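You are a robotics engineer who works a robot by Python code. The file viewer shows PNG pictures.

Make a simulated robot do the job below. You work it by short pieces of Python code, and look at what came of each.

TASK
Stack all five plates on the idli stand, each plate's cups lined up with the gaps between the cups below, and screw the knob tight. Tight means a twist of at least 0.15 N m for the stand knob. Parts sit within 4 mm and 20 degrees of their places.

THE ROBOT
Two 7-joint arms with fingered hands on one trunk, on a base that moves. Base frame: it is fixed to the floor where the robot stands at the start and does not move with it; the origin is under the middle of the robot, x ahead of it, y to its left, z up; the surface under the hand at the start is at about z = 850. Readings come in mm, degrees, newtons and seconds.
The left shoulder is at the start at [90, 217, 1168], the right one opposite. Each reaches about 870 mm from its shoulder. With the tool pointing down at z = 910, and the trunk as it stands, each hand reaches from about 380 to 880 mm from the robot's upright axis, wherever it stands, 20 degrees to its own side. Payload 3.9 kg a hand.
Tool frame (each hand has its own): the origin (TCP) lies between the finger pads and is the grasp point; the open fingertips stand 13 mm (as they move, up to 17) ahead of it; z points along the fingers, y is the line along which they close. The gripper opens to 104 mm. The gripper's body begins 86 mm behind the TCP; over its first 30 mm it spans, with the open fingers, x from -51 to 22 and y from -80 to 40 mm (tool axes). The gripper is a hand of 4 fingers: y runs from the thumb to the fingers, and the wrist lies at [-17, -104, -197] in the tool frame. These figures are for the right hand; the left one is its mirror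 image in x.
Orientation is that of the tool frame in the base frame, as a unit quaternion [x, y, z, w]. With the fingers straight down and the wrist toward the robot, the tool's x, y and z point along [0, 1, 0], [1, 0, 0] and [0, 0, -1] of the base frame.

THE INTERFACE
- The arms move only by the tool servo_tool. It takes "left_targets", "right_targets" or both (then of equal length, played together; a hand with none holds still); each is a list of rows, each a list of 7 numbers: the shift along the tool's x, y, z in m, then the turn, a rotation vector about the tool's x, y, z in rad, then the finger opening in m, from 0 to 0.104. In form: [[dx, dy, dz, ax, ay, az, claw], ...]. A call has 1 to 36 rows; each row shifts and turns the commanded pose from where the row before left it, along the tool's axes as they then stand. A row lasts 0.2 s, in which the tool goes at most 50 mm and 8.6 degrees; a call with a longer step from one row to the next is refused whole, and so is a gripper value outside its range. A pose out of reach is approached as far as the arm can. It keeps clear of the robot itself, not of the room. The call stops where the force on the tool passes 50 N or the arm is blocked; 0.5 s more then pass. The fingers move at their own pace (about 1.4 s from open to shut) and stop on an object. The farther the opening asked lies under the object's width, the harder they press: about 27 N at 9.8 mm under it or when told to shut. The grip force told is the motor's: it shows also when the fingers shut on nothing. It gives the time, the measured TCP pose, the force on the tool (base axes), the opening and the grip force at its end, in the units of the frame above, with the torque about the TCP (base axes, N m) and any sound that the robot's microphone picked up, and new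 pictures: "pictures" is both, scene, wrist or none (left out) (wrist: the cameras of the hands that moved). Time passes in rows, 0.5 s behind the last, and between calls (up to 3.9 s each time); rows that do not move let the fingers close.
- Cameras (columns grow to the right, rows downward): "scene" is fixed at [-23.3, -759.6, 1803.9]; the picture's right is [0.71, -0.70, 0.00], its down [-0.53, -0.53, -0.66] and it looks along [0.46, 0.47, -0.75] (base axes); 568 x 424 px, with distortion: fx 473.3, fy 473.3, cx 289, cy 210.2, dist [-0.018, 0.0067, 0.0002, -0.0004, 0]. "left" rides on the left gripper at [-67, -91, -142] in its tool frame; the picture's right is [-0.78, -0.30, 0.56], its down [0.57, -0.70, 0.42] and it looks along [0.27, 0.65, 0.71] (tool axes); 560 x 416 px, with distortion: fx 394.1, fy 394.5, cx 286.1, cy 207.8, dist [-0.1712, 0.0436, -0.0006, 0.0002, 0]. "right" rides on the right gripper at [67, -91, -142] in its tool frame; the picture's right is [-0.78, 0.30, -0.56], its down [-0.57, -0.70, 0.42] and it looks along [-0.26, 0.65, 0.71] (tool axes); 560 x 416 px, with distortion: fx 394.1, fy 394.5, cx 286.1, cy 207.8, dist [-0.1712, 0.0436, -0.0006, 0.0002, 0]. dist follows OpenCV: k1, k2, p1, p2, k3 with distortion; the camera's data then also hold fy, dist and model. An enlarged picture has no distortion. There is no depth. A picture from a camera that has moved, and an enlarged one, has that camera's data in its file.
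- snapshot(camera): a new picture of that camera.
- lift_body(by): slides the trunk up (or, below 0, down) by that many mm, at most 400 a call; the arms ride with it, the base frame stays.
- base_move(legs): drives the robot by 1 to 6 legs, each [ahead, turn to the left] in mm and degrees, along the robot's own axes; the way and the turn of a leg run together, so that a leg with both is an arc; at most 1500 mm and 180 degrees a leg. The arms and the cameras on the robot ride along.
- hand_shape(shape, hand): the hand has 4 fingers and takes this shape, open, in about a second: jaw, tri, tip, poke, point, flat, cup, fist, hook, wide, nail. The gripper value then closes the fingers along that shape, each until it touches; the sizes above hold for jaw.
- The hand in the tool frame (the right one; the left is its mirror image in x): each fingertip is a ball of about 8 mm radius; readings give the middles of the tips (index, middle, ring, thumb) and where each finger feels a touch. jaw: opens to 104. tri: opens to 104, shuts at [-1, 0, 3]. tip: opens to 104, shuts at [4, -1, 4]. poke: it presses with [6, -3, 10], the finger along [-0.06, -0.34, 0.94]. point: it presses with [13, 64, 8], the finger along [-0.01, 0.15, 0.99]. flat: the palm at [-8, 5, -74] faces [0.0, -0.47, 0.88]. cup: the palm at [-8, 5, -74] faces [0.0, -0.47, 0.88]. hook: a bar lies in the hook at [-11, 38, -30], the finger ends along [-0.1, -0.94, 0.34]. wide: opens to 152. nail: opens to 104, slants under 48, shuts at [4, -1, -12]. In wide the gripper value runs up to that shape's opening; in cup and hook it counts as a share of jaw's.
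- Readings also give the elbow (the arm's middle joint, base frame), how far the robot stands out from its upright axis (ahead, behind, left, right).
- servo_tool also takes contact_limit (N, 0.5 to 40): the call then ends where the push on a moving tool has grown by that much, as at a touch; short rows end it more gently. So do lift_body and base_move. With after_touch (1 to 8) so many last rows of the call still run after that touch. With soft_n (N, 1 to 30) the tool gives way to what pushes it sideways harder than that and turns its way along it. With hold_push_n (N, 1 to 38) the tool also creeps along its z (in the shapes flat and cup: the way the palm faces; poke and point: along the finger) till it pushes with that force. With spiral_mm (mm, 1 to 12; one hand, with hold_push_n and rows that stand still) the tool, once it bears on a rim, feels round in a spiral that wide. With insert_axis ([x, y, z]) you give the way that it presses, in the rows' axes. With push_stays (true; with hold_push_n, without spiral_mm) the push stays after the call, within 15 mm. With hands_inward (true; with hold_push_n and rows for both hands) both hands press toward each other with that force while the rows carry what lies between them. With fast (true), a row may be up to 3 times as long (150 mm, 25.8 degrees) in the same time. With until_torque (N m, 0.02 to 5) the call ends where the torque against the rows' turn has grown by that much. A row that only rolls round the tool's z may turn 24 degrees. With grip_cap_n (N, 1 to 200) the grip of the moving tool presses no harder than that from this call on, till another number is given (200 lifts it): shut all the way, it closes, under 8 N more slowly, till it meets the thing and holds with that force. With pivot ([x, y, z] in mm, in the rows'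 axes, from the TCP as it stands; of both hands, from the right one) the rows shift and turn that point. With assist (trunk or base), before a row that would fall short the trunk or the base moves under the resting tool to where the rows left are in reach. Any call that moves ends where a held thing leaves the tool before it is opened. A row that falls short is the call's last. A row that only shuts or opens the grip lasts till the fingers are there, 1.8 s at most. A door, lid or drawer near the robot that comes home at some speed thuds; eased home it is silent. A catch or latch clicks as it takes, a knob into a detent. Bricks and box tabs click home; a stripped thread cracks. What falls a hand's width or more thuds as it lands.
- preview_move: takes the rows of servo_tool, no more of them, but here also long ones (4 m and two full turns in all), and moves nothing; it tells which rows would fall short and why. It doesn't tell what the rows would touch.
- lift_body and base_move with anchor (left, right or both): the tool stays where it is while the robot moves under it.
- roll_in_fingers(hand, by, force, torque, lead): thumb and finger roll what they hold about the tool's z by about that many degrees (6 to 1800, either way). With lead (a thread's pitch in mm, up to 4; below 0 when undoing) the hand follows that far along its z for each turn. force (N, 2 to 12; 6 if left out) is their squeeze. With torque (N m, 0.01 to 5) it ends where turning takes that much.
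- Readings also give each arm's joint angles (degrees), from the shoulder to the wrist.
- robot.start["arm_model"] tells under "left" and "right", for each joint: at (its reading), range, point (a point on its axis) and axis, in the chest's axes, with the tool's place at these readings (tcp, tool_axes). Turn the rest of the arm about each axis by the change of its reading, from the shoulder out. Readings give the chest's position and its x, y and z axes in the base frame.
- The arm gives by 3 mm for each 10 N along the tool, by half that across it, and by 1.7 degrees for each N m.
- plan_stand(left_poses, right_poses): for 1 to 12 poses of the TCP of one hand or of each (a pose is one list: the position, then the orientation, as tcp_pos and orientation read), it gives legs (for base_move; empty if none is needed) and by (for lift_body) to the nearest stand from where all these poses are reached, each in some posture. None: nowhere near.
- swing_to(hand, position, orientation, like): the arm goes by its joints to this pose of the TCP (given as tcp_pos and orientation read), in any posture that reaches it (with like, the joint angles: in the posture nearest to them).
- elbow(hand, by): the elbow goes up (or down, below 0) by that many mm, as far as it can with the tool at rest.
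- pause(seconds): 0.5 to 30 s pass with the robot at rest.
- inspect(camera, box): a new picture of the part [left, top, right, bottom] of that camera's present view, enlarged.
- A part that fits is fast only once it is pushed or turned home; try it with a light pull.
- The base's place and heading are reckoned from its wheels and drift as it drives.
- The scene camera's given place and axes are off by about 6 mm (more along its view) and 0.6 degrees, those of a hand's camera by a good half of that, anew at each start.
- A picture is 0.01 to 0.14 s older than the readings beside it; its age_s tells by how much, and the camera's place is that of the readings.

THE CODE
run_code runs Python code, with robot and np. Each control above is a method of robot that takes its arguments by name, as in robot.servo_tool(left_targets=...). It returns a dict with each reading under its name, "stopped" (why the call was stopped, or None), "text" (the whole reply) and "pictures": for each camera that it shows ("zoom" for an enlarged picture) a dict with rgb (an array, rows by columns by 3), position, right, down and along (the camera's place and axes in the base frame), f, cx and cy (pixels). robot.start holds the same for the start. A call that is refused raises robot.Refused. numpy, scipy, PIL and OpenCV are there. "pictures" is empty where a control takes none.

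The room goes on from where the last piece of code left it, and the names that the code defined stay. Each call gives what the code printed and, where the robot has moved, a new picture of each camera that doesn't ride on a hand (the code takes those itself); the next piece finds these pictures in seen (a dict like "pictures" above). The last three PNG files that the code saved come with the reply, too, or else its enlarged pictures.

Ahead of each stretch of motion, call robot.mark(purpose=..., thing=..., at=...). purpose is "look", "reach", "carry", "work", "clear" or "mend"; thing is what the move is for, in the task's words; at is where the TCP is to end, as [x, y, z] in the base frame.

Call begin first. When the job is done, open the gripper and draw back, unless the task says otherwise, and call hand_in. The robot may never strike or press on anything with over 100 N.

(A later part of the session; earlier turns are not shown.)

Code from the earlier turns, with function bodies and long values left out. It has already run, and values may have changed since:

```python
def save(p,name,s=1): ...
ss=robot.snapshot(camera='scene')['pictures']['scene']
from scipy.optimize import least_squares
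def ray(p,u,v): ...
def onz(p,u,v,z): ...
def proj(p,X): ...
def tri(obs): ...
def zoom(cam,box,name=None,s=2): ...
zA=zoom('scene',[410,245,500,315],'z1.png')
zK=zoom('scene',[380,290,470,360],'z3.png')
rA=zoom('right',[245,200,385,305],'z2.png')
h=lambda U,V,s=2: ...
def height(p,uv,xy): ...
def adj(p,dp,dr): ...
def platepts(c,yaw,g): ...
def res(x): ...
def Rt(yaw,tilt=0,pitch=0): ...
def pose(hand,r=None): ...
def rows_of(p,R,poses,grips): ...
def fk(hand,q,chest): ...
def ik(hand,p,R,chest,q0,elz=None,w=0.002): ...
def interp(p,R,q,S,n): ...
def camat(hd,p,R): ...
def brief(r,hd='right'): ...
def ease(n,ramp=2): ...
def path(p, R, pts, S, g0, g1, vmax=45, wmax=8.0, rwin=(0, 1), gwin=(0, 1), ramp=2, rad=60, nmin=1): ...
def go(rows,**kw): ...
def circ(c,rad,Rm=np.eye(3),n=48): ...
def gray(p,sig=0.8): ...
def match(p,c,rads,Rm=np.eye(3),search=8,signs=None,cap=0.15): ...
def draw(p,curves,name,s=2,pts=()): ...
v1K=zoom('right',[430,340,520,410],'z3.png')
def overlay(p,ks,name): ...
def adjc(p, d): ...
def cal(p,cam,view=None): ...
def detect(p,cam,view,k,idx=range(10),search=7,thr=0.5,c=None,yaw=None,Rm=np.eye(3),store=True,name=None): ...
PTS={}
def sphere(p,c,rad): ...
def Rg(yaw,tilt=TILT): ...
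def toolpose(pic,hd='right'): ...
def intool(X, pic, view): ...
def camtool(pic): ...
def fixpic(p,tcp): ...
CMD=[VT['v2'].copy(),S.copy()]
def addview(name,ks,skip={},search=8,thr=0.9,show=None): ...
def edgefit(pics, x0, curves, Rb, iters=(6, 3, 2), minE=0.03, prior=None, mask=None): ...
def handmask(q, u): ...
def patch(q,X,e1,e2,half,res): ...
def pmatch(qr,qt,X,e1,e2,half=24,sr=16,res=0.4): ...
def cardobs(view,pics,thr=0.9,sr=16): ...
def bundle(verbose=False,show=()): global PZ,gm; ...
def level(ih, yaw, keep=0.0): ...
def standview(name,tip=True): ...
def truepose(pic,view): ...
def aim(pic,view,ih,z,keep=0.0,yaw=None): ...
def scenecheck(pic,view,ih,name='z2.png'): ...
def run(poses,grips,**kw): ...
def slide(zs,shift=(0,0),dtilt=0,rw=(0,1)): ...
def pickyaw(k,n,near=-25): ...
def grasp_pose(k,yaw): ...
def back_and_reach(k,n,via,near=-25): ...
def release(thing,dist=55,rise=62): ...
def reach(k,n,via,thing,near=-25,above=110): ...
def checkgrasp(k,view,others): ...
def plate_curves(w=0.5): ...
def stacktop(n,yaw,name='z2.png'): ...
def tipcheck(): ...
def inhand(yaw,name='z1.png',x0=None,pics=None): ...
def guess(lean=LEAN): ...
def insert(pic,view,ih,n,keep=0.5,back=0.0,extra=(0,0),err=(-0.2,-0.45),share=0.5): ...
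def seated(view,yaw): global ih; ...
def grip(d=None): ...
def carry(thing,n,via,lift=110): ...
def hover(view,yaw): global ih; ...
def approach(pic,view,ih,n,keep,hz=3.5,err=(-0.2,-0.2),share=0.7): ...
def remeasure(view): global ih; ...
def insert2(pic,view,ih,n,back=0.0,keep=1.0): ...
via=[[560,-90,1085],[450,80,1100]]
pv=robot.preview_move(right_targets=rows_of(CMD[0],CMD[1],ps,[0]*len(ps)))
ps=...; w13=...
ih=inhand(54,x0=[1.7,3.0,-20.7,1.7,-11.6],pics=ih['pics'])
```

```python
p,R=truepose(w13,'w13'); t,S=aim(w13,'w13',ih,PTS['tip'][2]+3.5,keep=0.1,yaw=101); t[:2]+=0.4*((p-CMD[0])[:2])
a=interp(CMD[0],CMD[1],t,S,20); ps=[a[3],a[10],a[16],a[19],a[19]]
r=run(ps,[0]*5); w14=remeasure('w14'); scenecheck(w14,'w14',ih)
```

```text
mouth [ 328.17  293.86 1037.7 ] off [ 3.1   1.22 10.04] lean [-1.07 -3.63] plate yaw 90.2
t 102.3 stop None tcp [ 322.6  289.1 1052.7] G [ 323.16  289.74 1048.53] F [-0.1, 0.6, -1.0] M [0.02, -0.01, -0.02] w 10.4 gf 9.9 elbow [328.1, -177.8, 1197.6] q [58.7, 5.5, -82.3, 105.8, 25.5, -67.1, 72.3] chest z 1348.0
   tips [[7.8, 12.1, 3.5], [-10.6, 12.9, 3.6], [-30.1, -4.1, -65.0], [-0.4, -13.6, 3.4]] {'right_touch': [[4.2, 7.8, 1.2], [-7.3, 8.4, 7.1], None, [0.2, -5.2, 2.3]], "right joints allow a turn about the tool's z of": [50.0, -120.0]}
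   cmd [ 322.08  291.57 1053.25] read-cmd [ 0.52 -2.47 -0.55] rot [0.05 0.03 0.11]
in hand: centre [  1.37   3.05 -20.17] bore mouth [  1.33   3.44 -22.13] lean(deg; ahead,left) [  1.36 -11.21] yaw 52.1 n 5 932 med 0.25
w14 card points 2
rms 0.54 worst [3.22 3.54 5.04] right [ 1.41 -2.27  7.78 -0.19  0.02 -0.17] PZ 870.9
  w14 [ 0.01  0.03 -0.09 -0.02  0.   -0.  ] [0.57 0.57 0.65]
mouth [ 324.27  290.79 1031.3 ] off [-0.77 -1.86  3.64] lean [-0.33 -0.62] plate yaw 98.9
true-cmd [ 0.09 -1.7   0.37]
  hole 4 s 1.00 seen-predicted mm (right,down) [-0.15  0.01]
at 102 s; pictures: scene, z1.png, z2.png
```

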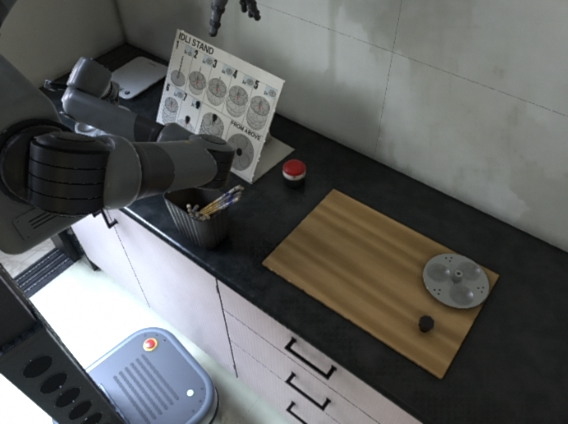

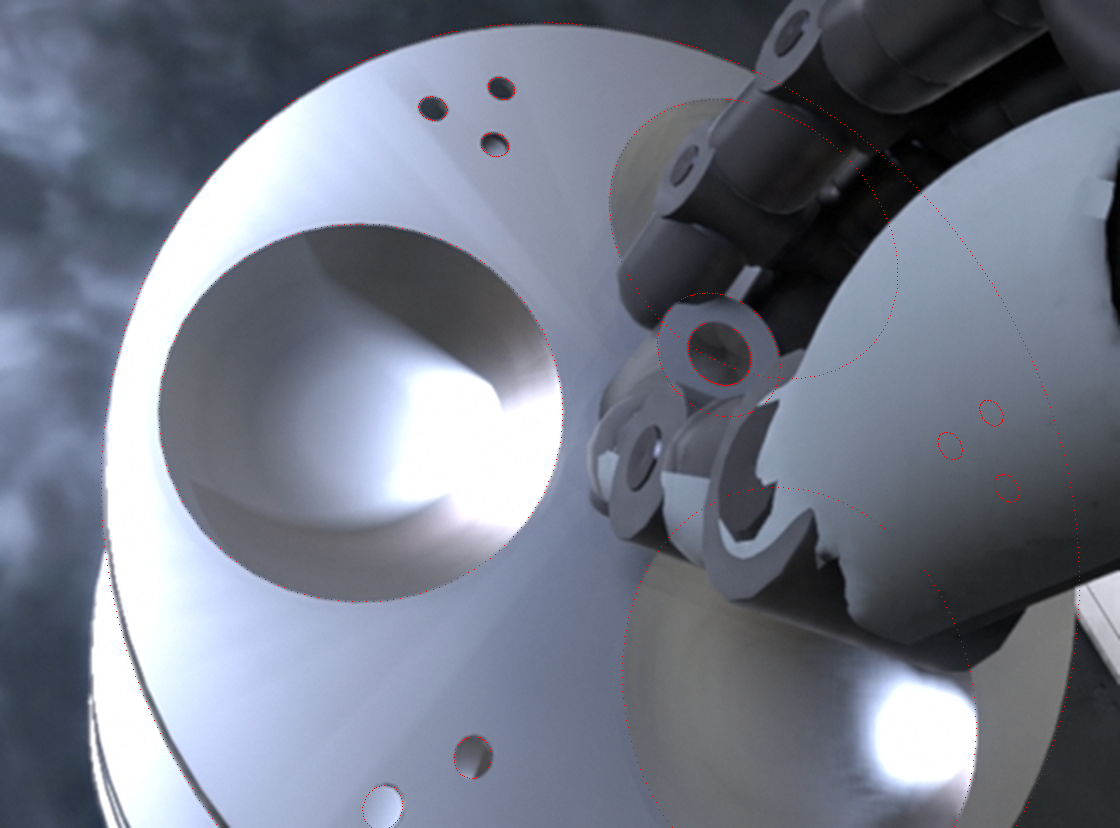

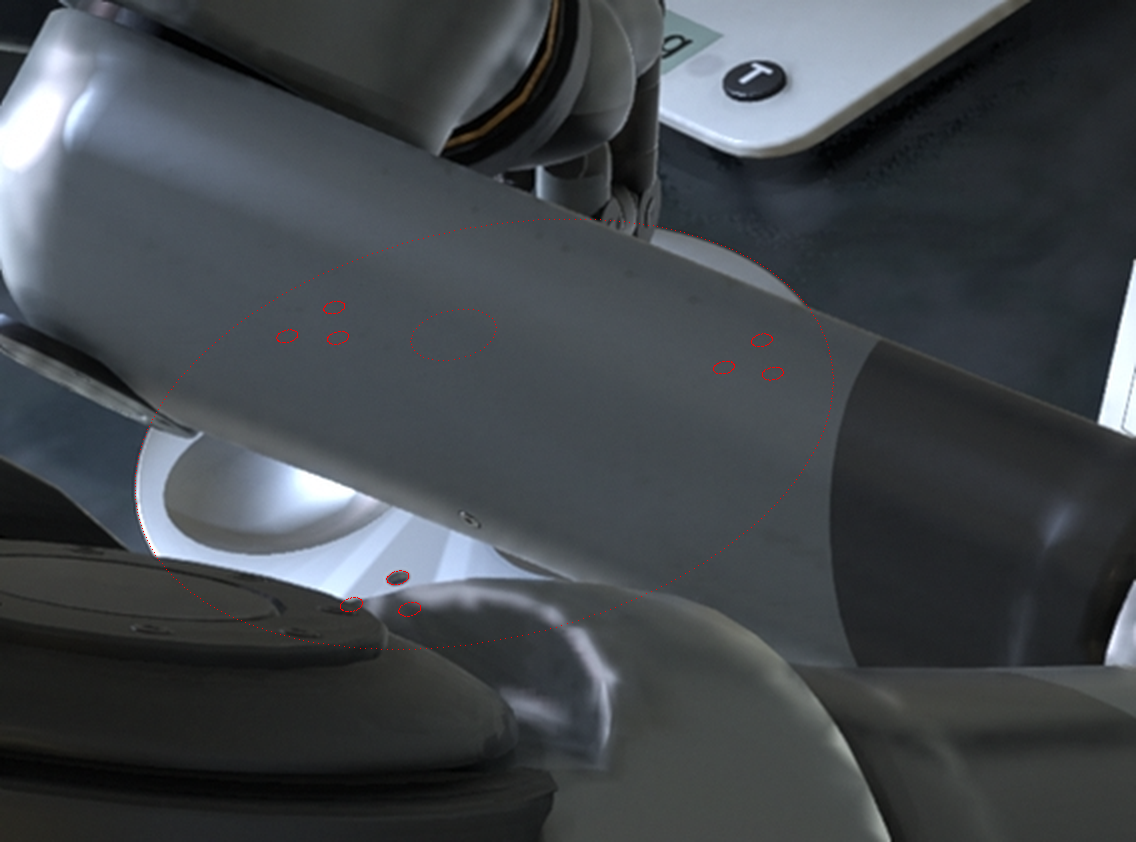

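```python
ps=insert2(w14,'w14',ih,3,back=0); z0=ps[0][0][2]
ps=[(a+np.array([0,-0.25-0.6*np.clip((z0-a[2]-8)/25,0,1),0]),b) for a,b in ps]
r=run(ps,[0]*len(ps),contact_limit=4)
w15=seated('w15',52)
```

```text
mouth [ 324.27  290.79 1031.3 ] off [-0.77 -1.86  3.64] lean [-0.33 -0.62] plate yaw 98.9
t 107.1 stop stopped in row 21 (right hand): the force on the tool changed by as much as was asked; the commanded pose now lies on the row's line, as far along as the tool got tcp [323.7 291.8 983.2] G [324.26 292.43 979.03] F [1.1, -0.3, 0.8] M [-0.04, 0.0, -0.01] w 10.9 gf 10.2 elbow [309.8, -179.4, 1174.1] q [53.9, 4.4, -88.7, 97.9, 19.1, -58.9, 73.6] chest z 1347.9
   tips [[7.8, 12.1, 3.5], [-11.5, 13.1, 2.4], [-30.1, -4.1, -65.0], [-0.4, -13.6, 3.4]] {'right_touch': [[4.5, 8.4, 1.5], [-7.2, 9.6, 7.2], None, [-0.2, -6.7, 2.9]], "right joints allow a turn about the tool's z of": [40.0, -50.0], 'stopped in row 21 (right hand)': "the force on the tool changed by as much as was asked; the commanded pose now lies on the row's line, as far along as the tool got"}
   cmd [322.93 292.71 983.2 ] read-cmd [ 0.77 -0.91  0.  ] rot [-0.01 -0.06 -0.11]
in hand: centre [  1.21   2.62 -20.24] bore mouth [  1.14   3.   -22.2 ] lean(deg; ahead,left) [  1.96 -11.1 ] yaw 52.4 n 6 896 med 0.25
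w15 card points 0
rms 0.54 worst [3.22 3.54 5.04] right [ 1.41 -2.27  7.78 -0.19  0.02 -0.17] PZ 870.9
mouth [325.4  292.85 961.44] off [  0.35   0.2  -66.23] lean [-0.01 -0.05] plate yaw 99.1
true-cmd [ 0.16 -0.32  0.54]
at 107 s; pictures: scene, r.png
```

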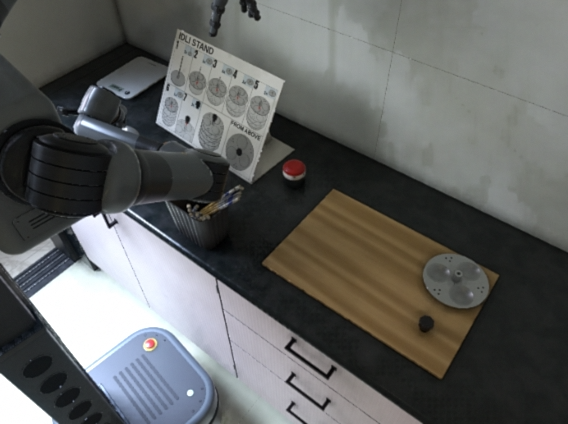

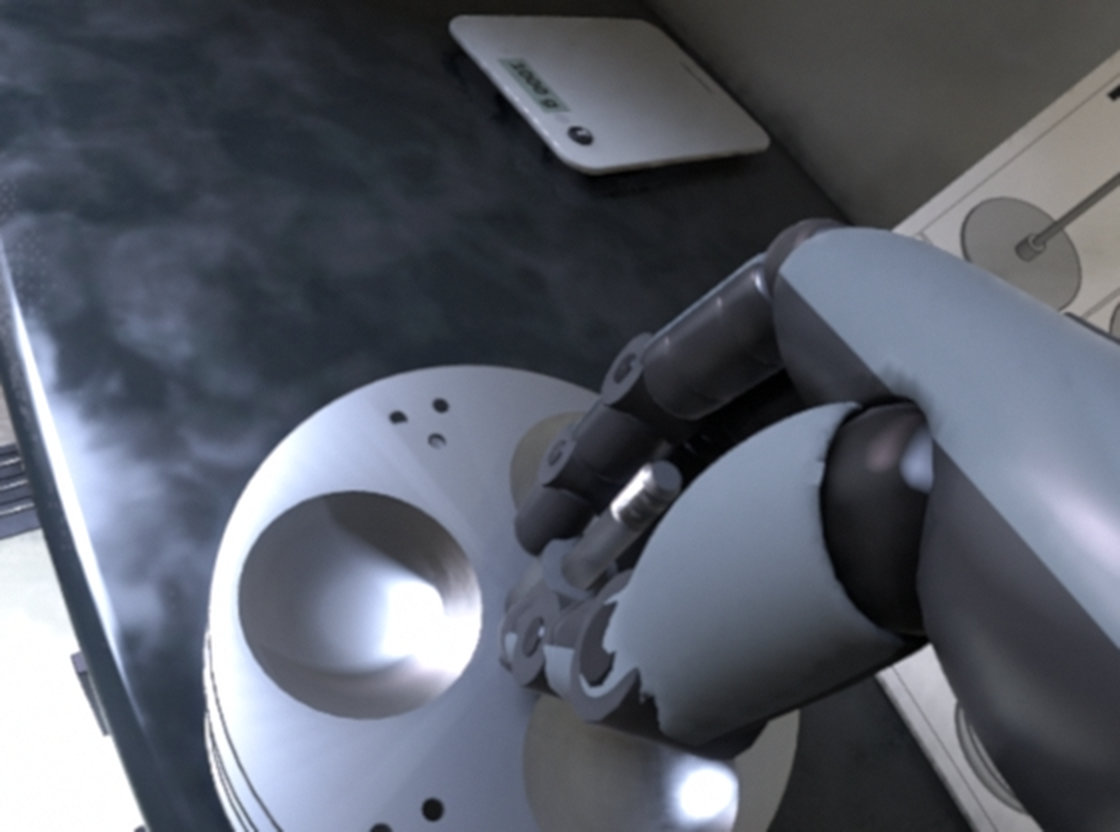

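```python
TH=40.0; SLIP=1.0
yaw=pickyaw('A',4,-70); t,S=grasp_pose('A',yaw); y_=CMD[1][:,1]; RIGHT=np.array([y_[1],-y_[0],0]); RIGHT/=np.linalg.norm(RIGHT); print(yaw,RIGHT)
via=[[450,120,1090],[550,-170,1090]]; P1=CMD[0]+RIGHT*45+[0,0,50]
rows,ps=path(P1,CMD[1],via+[t+[0,0,110],t],S,40,40,rwin=(0.05,0.85),rad=90,ramp=2); ps=[(P1,CMD[1])]+ps
pv=robot.preview_move(right_targets=rows_of(CMD[0],CMD[1],ps,[40]*len(ps))); print(len(ps),pv['text'])
if pv['text'].startswith('every row'):
    r=release('fourth plate',dist=45,rise=50)
    r=reach('A',4,via,'fifth plate',near=-70)
    d=checkgrasp('A','v10',[])
    x4=stacktop(3,99); tipcheck()
```

```text
-75.53941514025138 [ 0.72 -0.69  0.  ]
26 every row is in reach
right fingertips at the last pose, as now bent (base frame): [[692.0, -603.0, 894.0], [676.0, -608.0, 886.0], [628.0, -603.0, 941.0], [679.0, -581.0, 891.0]]
t 109.7 stop None tcp [ 354.1  259.5 1031. ] G [ 354.66  260.15 1026.83] F [0.1, -0.5, 0.2] M [0.01, 0.03, 0.03] w 38.5 gf 0.1 elbow [328.5, -212.1, 1194.7] q [57.0, 11.9, -82.4, 106.6, 26.1, -62.0, 69.2] chest z 1347.9
   tips [[8.5, 28.0, 3.5], [-11.2, 27.8, 5.1], [-29.7, -6.9, -54.3], [-0.2, -29.6, 2.8]] {"right joints allow a turn about the tool's z of": [60.0, -50.0]}
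   cmd [ 355.46  261.61 1033.2 ] read-cmd [-1.36 -2.11 -2.2 ] rot [ 0.16 -0.01  0.1 ]
yaw -75.53941514025138 rows 28
t 115.5 stop None tcp [ 680.8 -592.7  891.3] G [ 681.79 -593.17  887.19] F [0.6, 0.3, 0.6] M [0.01, -0.01, 0.0] w 38.5 gf 0.0 elbow [266.8, -387.6, 1198.5] q [38.7, 44.4, -49.9, 32.8, 27.6, -33.0, 107.0] chest z 1347.8
   tips [[8.5, 28.0, 3.5], [-11.2, 27.8, 5.1], [-29.7, -6.9, -54.3], [-0.2, -29.6, 2.8]] {"right joints allow a turn about the tool's z of": [10.0, -40.0]}
   cmd [ 679.68 -592.44  890.47] read-cmd [ 1.12 -0.26  0.83] rot [-0.04  0.01  0.1 ]
A 0 s0.78 [2.  6.1]; A 1 s1.00 [0.9 6.1]; A 2 s1.00 [0.7 7.6]; A 3 s1.00 [0.5 6.5]; A 4 s0.28 [ 8.5 14.1]; A 5 s0.57 [0.9 7.7]; A 6 s0.76 [0.9 9.3]; A 7 s0.56 [-5.  -5.6]; A 8 s0.63 [-10.5  10.5]; A 9 s0.46 [12.9  4.6]; 
rms 0.54 worst [3.23 3.53 5.05] right [ 1.19 -2.35  7.87 -0.19  0.02 -0.17] PZ 870.9
hub - grasp point (base) [-1.55  1.57 -1.22] [ 680.54 -592.47   48.48]
stack top: centre [325.16 292.86 962.98] off axis [ 0.21 -0.01] tilt [-0.    0.15] yaw 99.1 (coarse 97.5, score 3.5)
rod tip moved (scene right, down) mm (array([-0.32, -0.43]), np.float32(0.8472057))
at 115 s; pictures: scene, z1.png, z2.png
```

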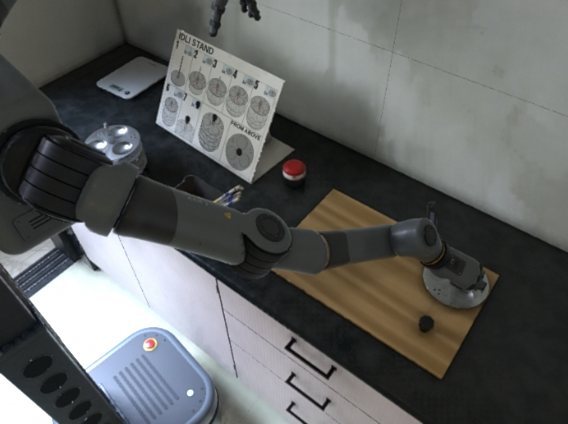

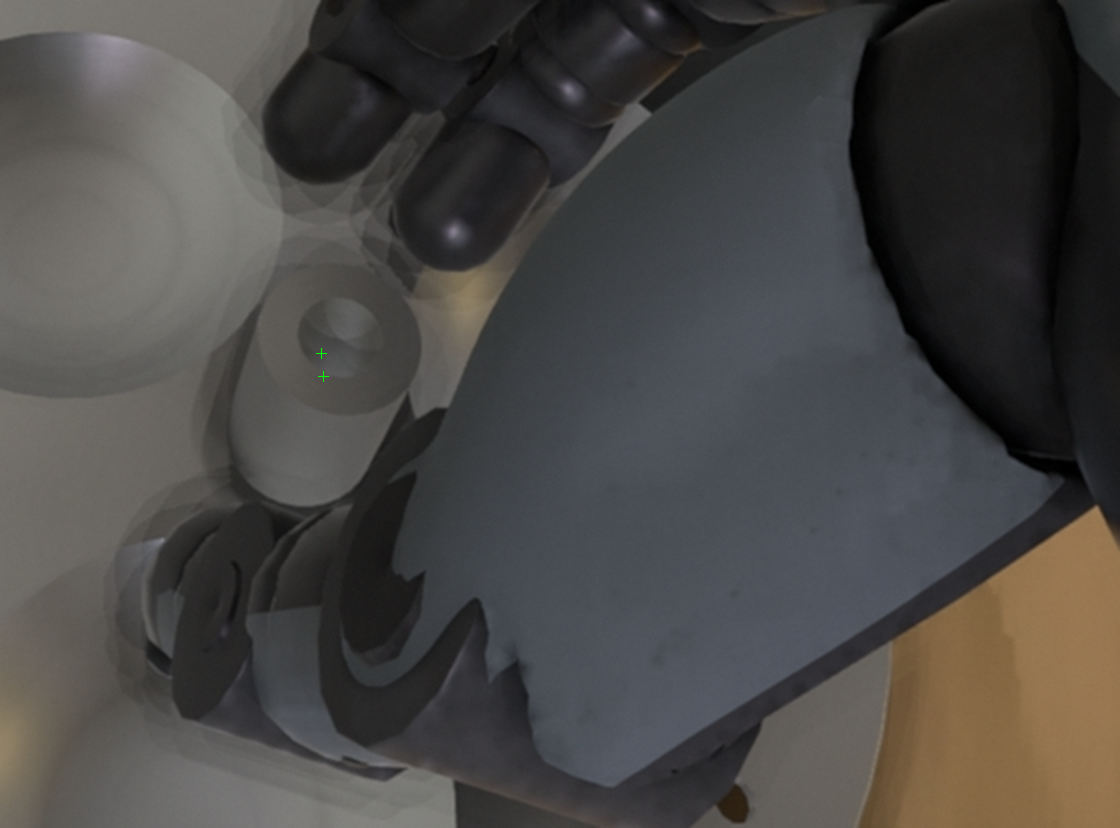

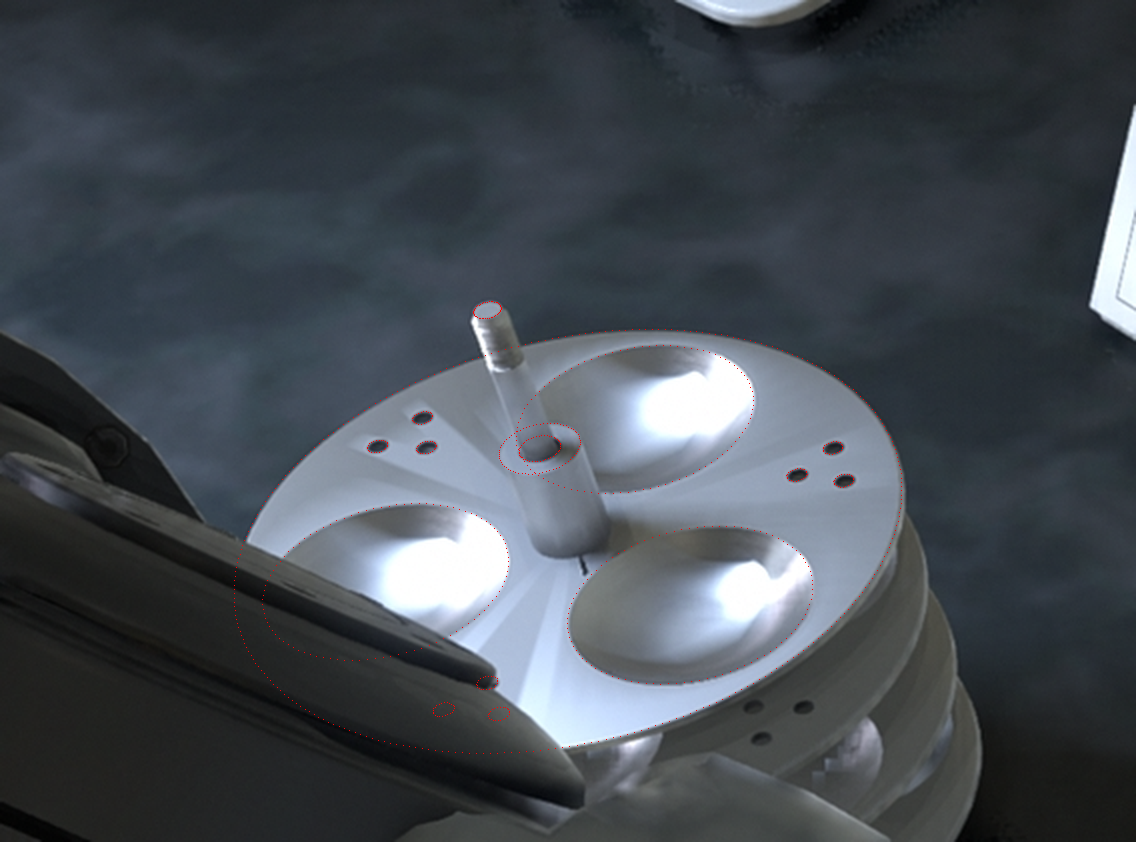

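```python
LEAN=[0.3,3.2,-19.2,3.8,-10.5]; via=[[575,-220,1090],[450,70,1102]]
ps=carry('fifth plate',4,via,lift=100); print(len(ps))
pv=robot.preview_move(right_targets=rows_of(CMD[0],CMD[1],ps,[0]*len(ps))); print(pv['text'])
def hover(view,yaw):
    global ih
    w,wC,_=standview(view,tip=False); cs=[inhand(yaw,x0=LEAN,name=None)]
    cs+=[inhand(yaw+e,x0=LEAN,name=None,pics=cs[0]['pics']) for e in(-7,7)]; return w,wC,cs
if pv['text'].startswith('every row') and grip(np.array([-1.3,1.5,-1.0])):
    robot.mark(purpose='carry',thing='fifth plate',at=[325,293,1009])
    ps=carry('fifth plate',4,via,lift=100); r=run(ps,[0]*len(ps))
    w16,w16C,cs=hover('w16',4); ih=inhand(0,x0=cs[0]['x'],pics=cs[0]['pics'])
    cardobs('w16',w16C); bundle(show=['w16']); aim(w16,'w16',ih,1030); print('true-cmd',truepose(w16,'w16')[0]-CMD[0]); scenecheck(w16,'w16',ih)
```

```text
31
every row is in reach
right fingertips at the last pose, as now bent (base frame): [[339.0, 314.0, 1061.0], [351.0, 299.0, 1057.0], [339.0, 251.0, 1106.0], [299.0, 274.0, 1056.0]]
t 117.5 stop None tcp [ 679.7 -593.   892.2] G [ 680.69 -593.48  888.09] F [0.8, -0.1, -0.3] M [0.0, 0.01, 0.03] w 8.7 gf 8.0 elbow [261.5, -388.6, 1197.5] q [38.0, 44.9, -49.6, 34.2, 26.9, -33.6, 107.8] chest z 1347.8
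   tips [[7.7, 11.1, 4.1], [-10.8, 11.2, 4.3], [-29.6, -6.5, -58.5], [-0.5, -15.0, 3.0]] {'right_mean force': [0.11, 0.04, 0.36], 'right_touch': [[4.8, 5.6, 2.8], [-9.1, 6.7, 5.1], None, [-2.0, -9.5, 2.3]], "right joints allow a turn about the tool's z of": [10.0, -40.0]}
   cmd [ 678.38 -590.94  889.47] read-cmd [ 1.32 -2.06  2.73] rot [-0.15  0.    0.08]
held True
t 123.8 stop None tcp [ 322.9  290.1 1060.6] G [ 323.63  290.71 1056.45] F [-1.0, -0.5, -0.6] M [-0.02, 0.01, -0.02] w 8.0 gf 10.1 elbow [324.4, -165.5, 1200.4] q [58.9, 3.5, -84.4, 106.0, 18.6, -73.7, 85.2] chest z 1349.8
   tips [[8.3, 9.3, 3.3], [-11.9, 11.9, 2.6], [-30.1, -4.9, -64.1], [-0.8, -14.6, 3.2]] {'right_touch': [[4.8, 4.6, 3.5], [-8.0, 6.8, 3.7], None, [-1.5, -7.8, 3.1]], "right joints allow a turn about the tool's z of": [40.0, -60.0]}
   cmd [ 323.45  292.25 1059.97] read-cmd [-0.55 -2.15  0.63] rot [-0.26  0.25 -0.07]
in hand: centre [ -0.27   1.07 -21.36] bore mouth [ -0.32   1.3  -23.35] lean(deg; ahead,left) [ 1.44 -6.57] yaw 0.2 n 3 563 med 0.23
in hand: centre [ -0.26   1.07 -21.37] bore mouth [ -0.31   1.3  -23.36] lean(deg; ahead,left) [ 1.43 -6.58] yaw 0.2 n 2 562 med 0.23
in hand: centre [ -0.31   1.11 -21.09] bore mouth [ -0.35   1.34 -23.07] lean(deg; ahead,left) [ 1.18 -6.7 ] yaw 12.2 n 5 911 med 0.28
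in hand: centre [ -0.27   1.07 -21.36] bore mouth [ -0.32   1.3  -23.35] lean(deg; ahead,left) [ 1.44 -6.58] yaw 0.2 n 3 564 med 0.23
w16 card points 6
rms 0.53 worst [3.23 3.59 4.96] right [ 1.19 -2.36  7.85 -0.19  0.01 -0.18] PZ 870.9
  w16 [-0.13 -0.05  0.04 -0.03 -0.02 -0.05] [0.5  0.54 0.38]
mouth [ 325.89  289.34 1036.83] off [ 0.95 -3.52  9.23] lean [-3.91  2.07] plate yaw 35.3
true-cmd [-0.17 -1.09  0.03]
  hole 2 s 0.90 seen-predicted mm (right,down) [-3.12 -2.65]
  hole 3 s 0.78 seen-predicted mm (right,down) [-2.66  1.16]
at 124 s; pictures: scene, z1.png, z2.png
```

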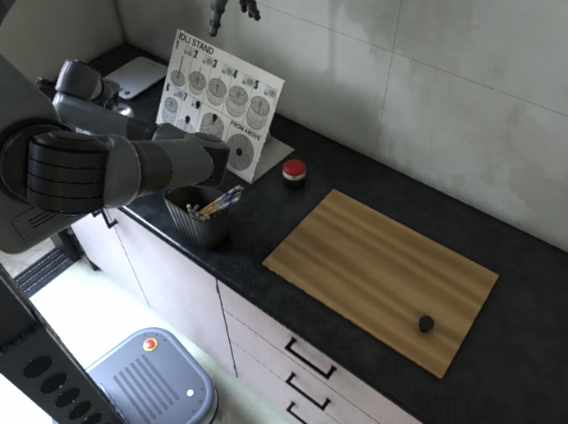

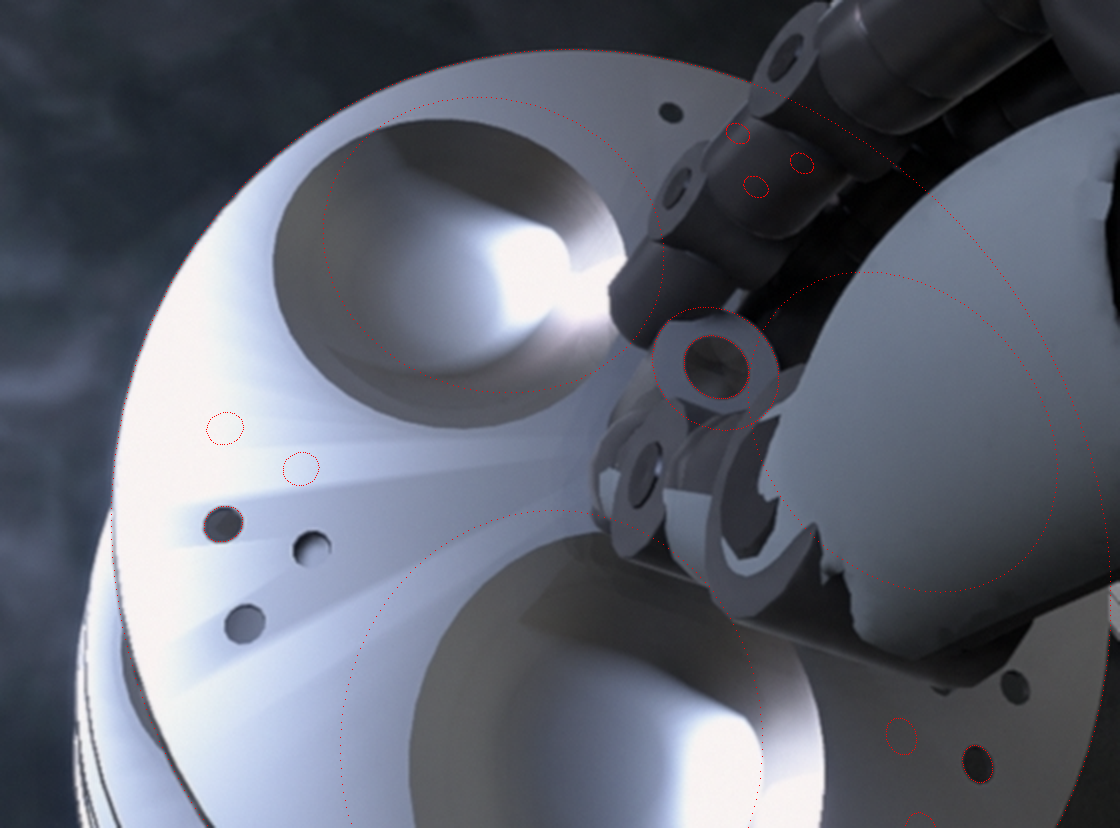

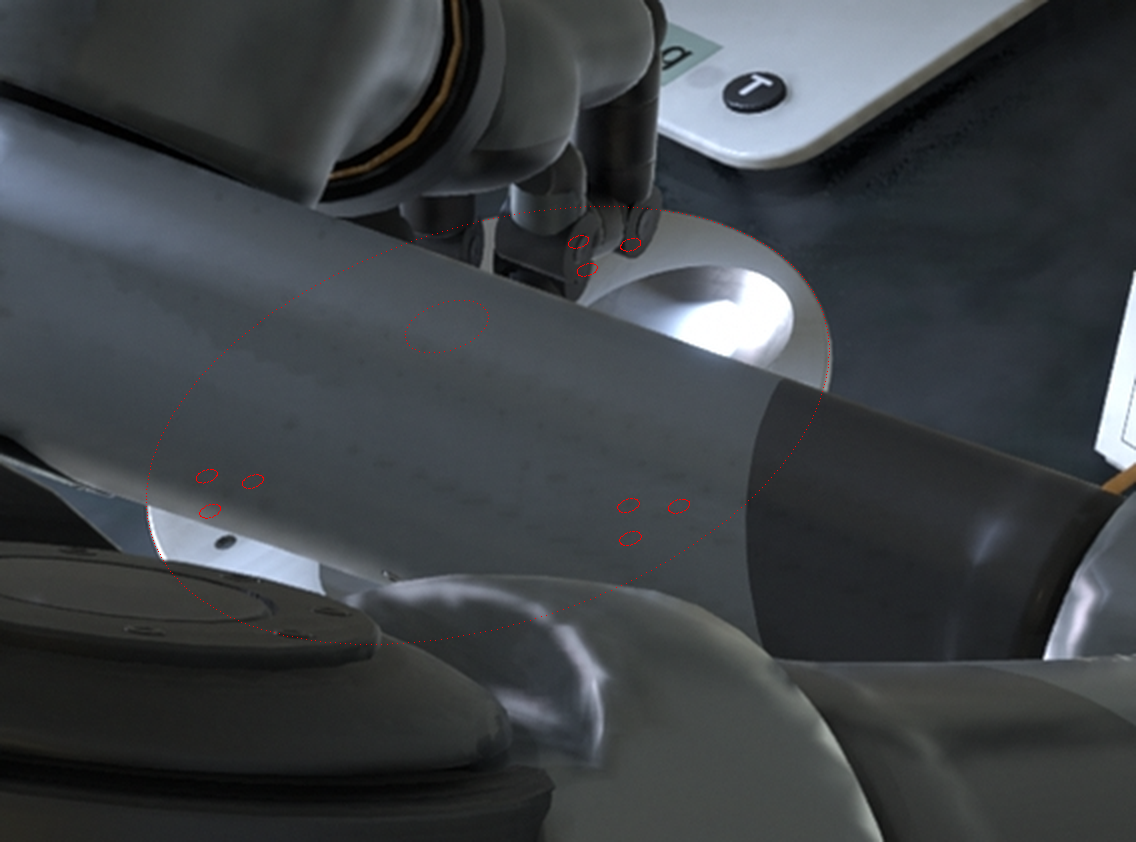

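```python
ih=cs[2]; p,R=truepose(w16,'w16'); t,S=aim(w16,'w16',ih,PTS['tip'][2]+3.5,keep=0.1,yaw=42); t[:2]+=0.4*((p-CMD[0])[:2])
a=interp(CMD[0],CMD[1],t,S,20); ps=[a[4],a[11],a[17],a[19],a[19]]
r=run(ps,[0]*5); w17=remeasure('w17'); scenecheck(w17,'w17',ih)
```

```text
mouth [ 325.8   289.39 1037.09] off [ 0.86 -3.47  9.49] lean [-4.05  1.81] plate yaw 47.4
t 124.9 stop None tcp [ 323.   292.9 1054.2] G [ 323.55  293.61 1050.04] F [-0.3, 0.5, -1.0] M [0.02, 0.01, 0.01] w 8.0 gf 9.5 elbow [316.6, -165.1, 1186.3] q [56.2, 2.7, -84.0, 105.1, 16.9, -74.7, 89.7] chest z 1349.8
   tips [[8.3, 9.3, 3.3], [-11.9, 11.9, 2.6], [-30.1, -4.9, -64.1], [0.2, -13.9, 2.8]] {'right_touch': [[5.5, 4.5, 2.5], [-7.8, 6.4, 4.5], None, [-0.3, -8.0, 2.9]], "right joints allow a turn about the tool's z of": [30.0, -70.0]}
   cmd [ 324.09  294.73 1054.14] read-cmd [-1.09 -1.83  0.06] rot [ 0.06 -0.04  0.35]
in hand: centre [ -0.58   1.24 -20.94] bore mouth [ -0.63   1.46 -22.92] lean(deg; ahead,left) [ 1.51 -6.5 ] yaw 10.6 n 4 942 med 0.30
w17 card points 8
rms 0.53 worst [3.23 3.75 4.67] right [ 1.2  -2.34  7.89 -0.19  0.02 -0.17] PZ 870.9
  w17 [-0.1   0.21 -0.76 -0.08  0.03 -0.05] [0.5  0.54 0.39]
mouth [ 323.65  292.16 1031.8 ] off [-1.34 -0.66  4.22] lean [-0.6   0.49] plate yaw 40.5
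true-cmd [-1.23 -1.36  0.6 ]
  hole 2 s 0.86 seen-predicted mm (right,down) [3.63 1.71]
at 125 s; pictures: scene, z1.png, z2.png
```

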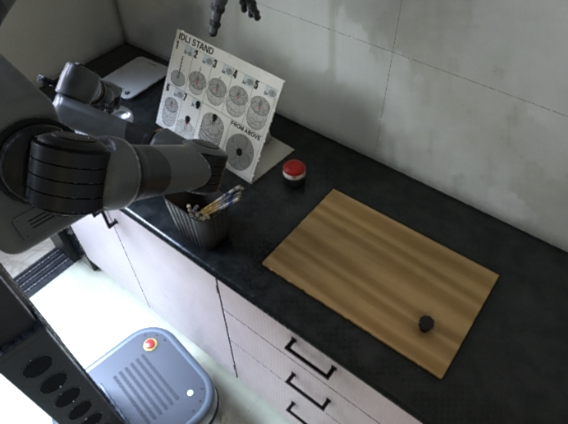

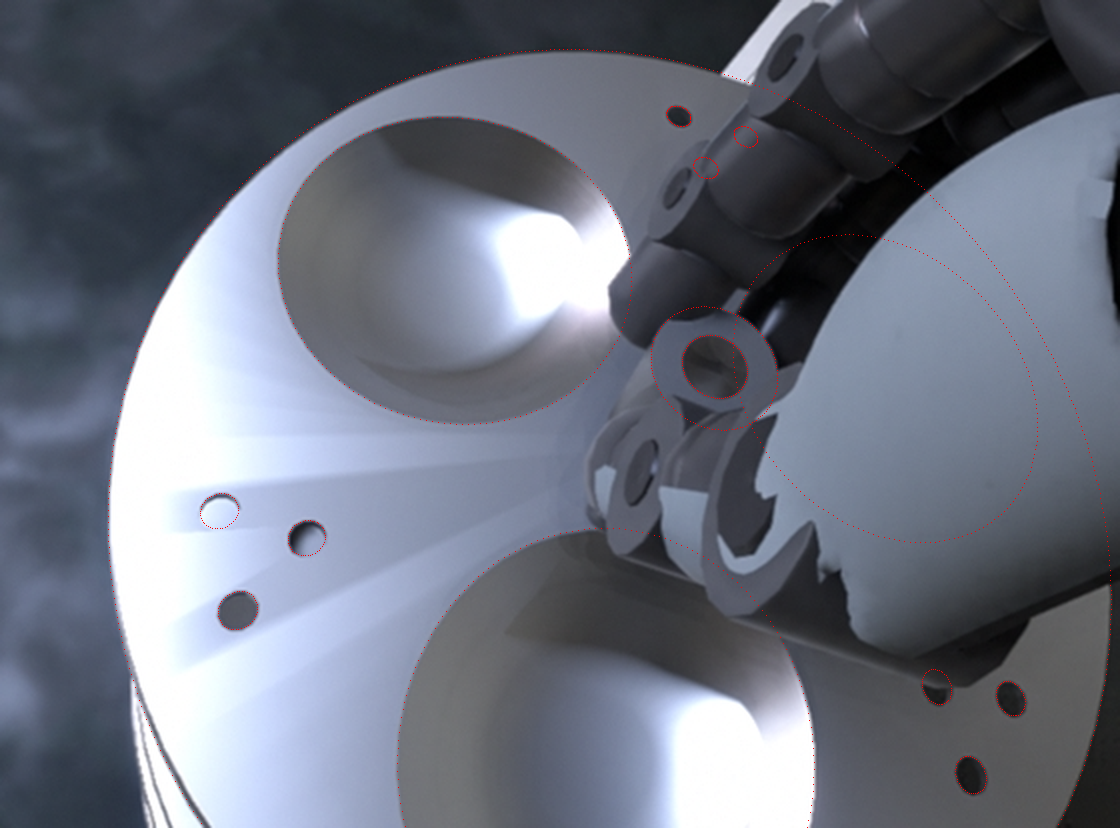

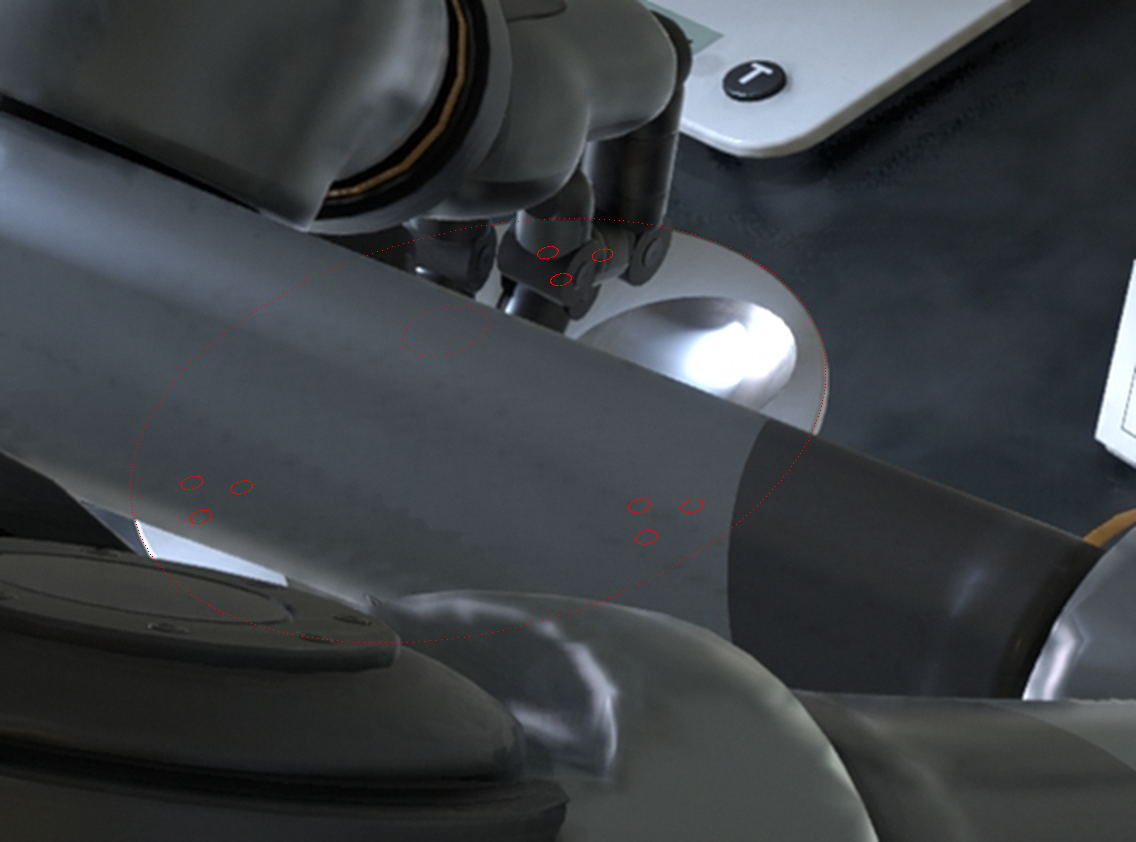

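```python
ps=insert2(w17,'w17',ih,4,back=0); z0=ps[0][0][2]
ps=[(a+np.array([-1,-0.6,0])*(0.25+0.4*np.clip((z0-a[2]-8)/20,0,1)),b) for a,b in ps]
r=run(ps,[0]*len(ps),contact_limit=4)
w18=seated('w18',10.6); save(ih['pics'][1],'z1.png',2)
```

```text
mouth [ 323.65  292.16 1031.8 ] off [-1.34 -0.66  4.22] lean [-0.6   0.49] plate yaw 40.5
t 128.8 stop stopped in row 16 (right hand): the force on the tool changed by as much as was asked; the commanded pose now lies on the row's line, as far along as the tool got tcp [ 323.6  293.6 1011.1] G [ 324.16  294.3  1006.94] F [0.8, -0.4, 0.8] M [0.01, 0.0, -0.01] w 8.3 gf 10.3 elbow [304.5, -170.8, 1172.1] q [53.7, 2.5, -88.2, 100.5, 13.2, -69.5, 91.4] chest z 1348.5
   tips [[8.3, 9.3, 3.3], [-11.9, 11.9, 2.6], [-30.1, -4.9, -64.1], [-0.5, -14.5, 2.5]] {'right_touch': [[5.0, 5.4, 2.8], [-7.4, 8.0, 4.6], None, [-1.8, -7.8, 3.1]], "right joints allow a turn about the tool's z of": [30.0, -100.0], 'stopped in row 16 (right hand)': "the force on the tool changed by as much as was asked; the commanded pose now lies on the row's line, as far along as the tool got"}
   cmd [ 324.89  294.92 1011.1 ] read-cmd [-1.29 -1.32  0.  ] rot [-0.05 -0.23  0.33]
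in hand: centre [ -0.29   0.97 -20.82] bore mouth [ -0.36   1.23 -22.81] lean(deg; ahead,left) [ 1.82 -7.21] yaw 13.3 n 5 875 med 0.26
w18 card points 3
rms 0.53 worst [3.24 3.78 4.65] right [ 1.19 -2.34  7.89 -0.19  0.02 -0.17] PZ 870.9
  w18 [-0.37  0.22  0.   -0.04 -0.04 -0.04] [0.57 0.54 0.6 ]
mouth [324.63 292.88 988.04] off [ -0.39   0.06 -39.58] lean [ 0.03 -0.1 ] plate yaw 43.2
true-cmd [-1.39 -0.82 -0.28]
at 129 s; pictures: scene, r.png, z1.png
```

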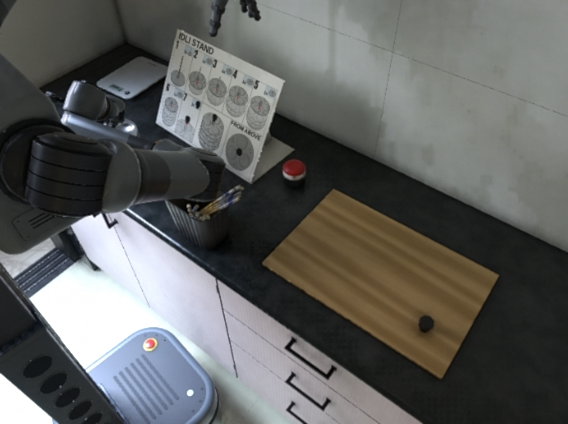

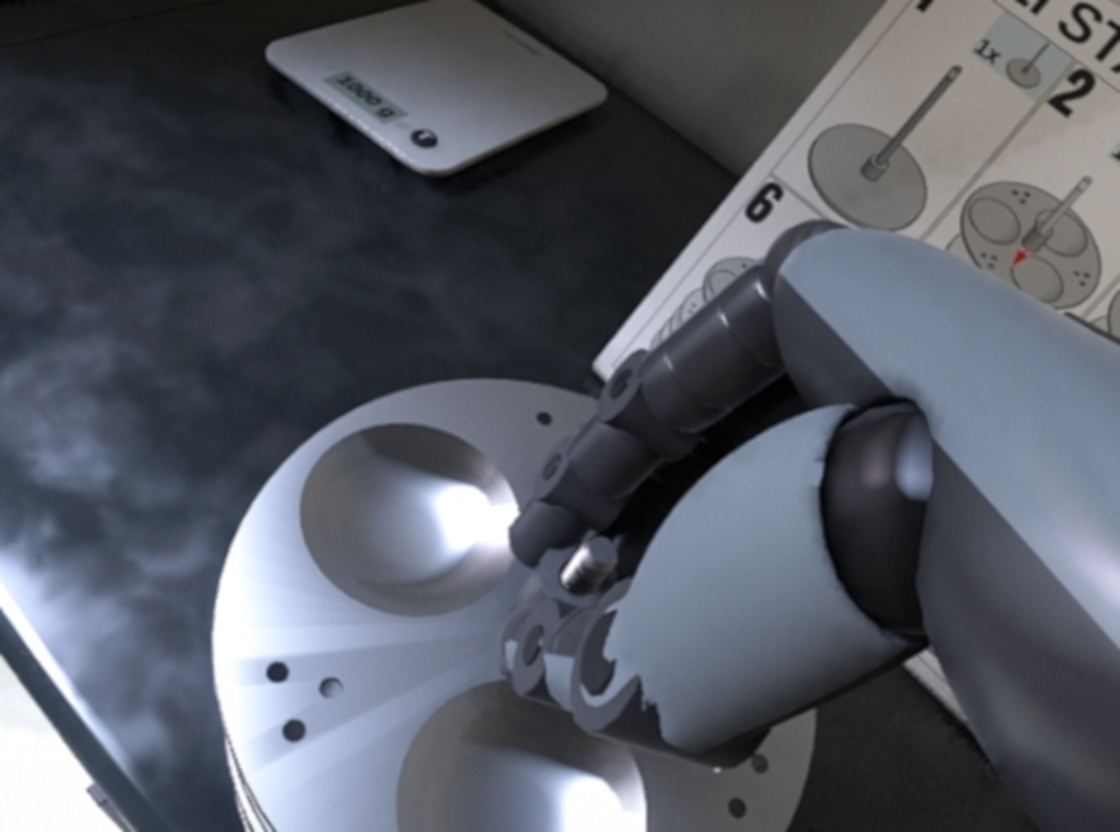

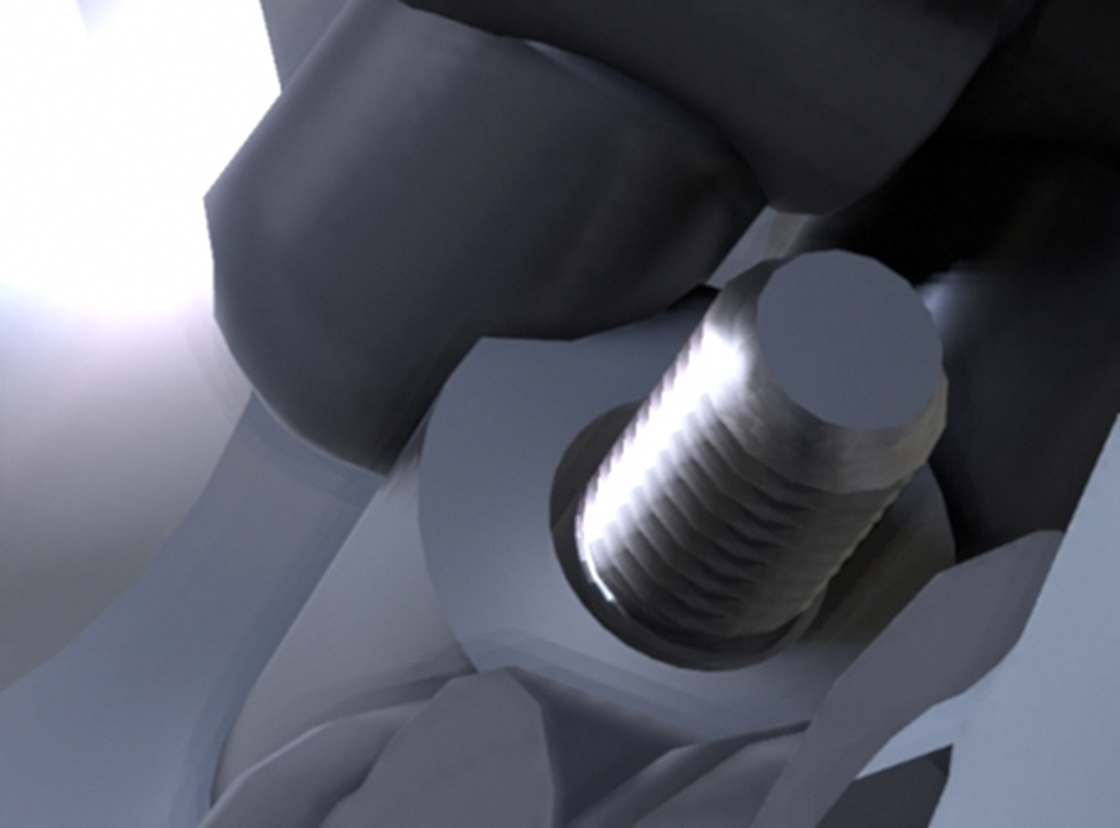

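```python
qa=cal(zK,'scene'); qb=cal(v1K,'right','v1')
def lob(K,z,r0,a,ph,n=160):
    t=np.linspace(0,2*np.pi,n,endpoint=False); r=r0+a*np.cos(8*(t-np.radians(ph))); return np.stack([K[0]+r*np.cos(t),K[1]+r*np.sin(t),z+0*t],1)
X,e=tri([(qa,*h(590,382)),(qb,*h(612,465))]); print(X,e)
for z in (884,888,892):
    print(z,[onz(qa,*h(*u),z)[:2].round(1) for u in [(566,302),(628,314),(678,380),(672,440),(620,466),(545,455),(498,400),(503,338)]])
board=[tri([(cal(zA,'scene'),*h(1096,362)),(cal(rA,'right','v0'),*h(810,279))])]; print('board corner',board)
def ptsfit(y):
    K=y[:2]; r=[]
    def dist(q,C,us):
        U=proj(q,C); out=[]
        for u in us:
            u=np.array(h(*u)); a,b=U,np.roll(U,-1,0); d=b-a; t=np.clip(((u-a)*d).sum(1)/(d*d).sum(1),0,1); out.append(np.linalg.norm(a+t[:,None]*d-u,axis=1).min())
        return out
    top=lob(K,y[2],y[3],y[4],y[5]); neck=circ(np.r_[K,y[6]],y[7],n=90); low=lob(K,y[8],y[3],y[4],y[5])
    r+=dist(qa,top,[(566,302),(595,309),(628,314),(650,341),(678,378),(676,410),(535,319),(505,336)])+dist(qa,neck,[(501,460),(520,492),(562,510),(590,504)])+dist(qa,low,[(486,420),(640,478)])
    r+=list(0.5*np.array(dist(qb,top,[(400,266),(435,251),(475,243),(540,218),(590,233),(628,261),(825,560),(825,620),(812,672),(740,695),(680,722)])))+list(0.5*np.array(dist(qb,neck,[(268,520),(282,590),(330,665),(400,707),(445,716)])))+list(0.5*np.array(dist(qb,low,[(318,330),(311,390),(295,455),(520,735),(575,762)])))
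    return np.array(r)
best=min((least_squares(ptsfit,[X[0],X[1],X[2],16,0.8,ph,860,11,875],loss='soft_l1') for ph in (0,11,22,33)),key=lambda s:s.cost); KN=best.x; print(KN,best.cost)
def kcurves(y): return [lob(y[:2],y[2],y[3],y[4],y[5],300),lob(y[:2],y[8],y[3],y[4],y[5],300),circ(np.r_[y[:2],y[6]],y[7],n=150)]
draw(qa,[proj(qa,c) for c in kcurves(KN)],'z1.png'); draw(qb,[proj(qb,c) for c in kcurves(KN)],'z2.png')
```

```text
[ 530.76 -611.68  888.21] [0.11, 0.11]
884 [array([ 543.7, -598.7]), array([ 549.7, -607.9]), array([ 545. , -621.8]), array([ 534.3, -627.9]), array([ 523.4, -624.3]), array([ 515.7, -613.8]), array([ 518.7, -601.6]), array([ 529.5, -594.9])]
888 [array([ 541.3, -599.4]), array([ 547.2, -608.6]), array([ 542.6, -622.4]), array([ 531.9, -628.4]), array([ 521.1, -624.9]), array([ 513.4, -614.4]), array([ 516.3, -602.2]), array([ 527.1, -595.6])]
892 [array([ 538.8, -600.1]), array([ 544.8, -609.2]), array([ 540.1, -623. ]), array([ 529.5, -629. ]), array([ 518.7, -625.5]), array([ 511.1, -615. ]), array([ 514. , -602.9]), array([ 524.8, -596.4])]
board corner [(array([ 774.84, -655.73,  857.22]), [0.06, 0.06])]
[ 531.2  -611.64  887.31   15.85    0.67    8.89  857.83    9.88  875.33] 3.073869659049376
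at 129 s; pictures: z1.png, z2.png
```

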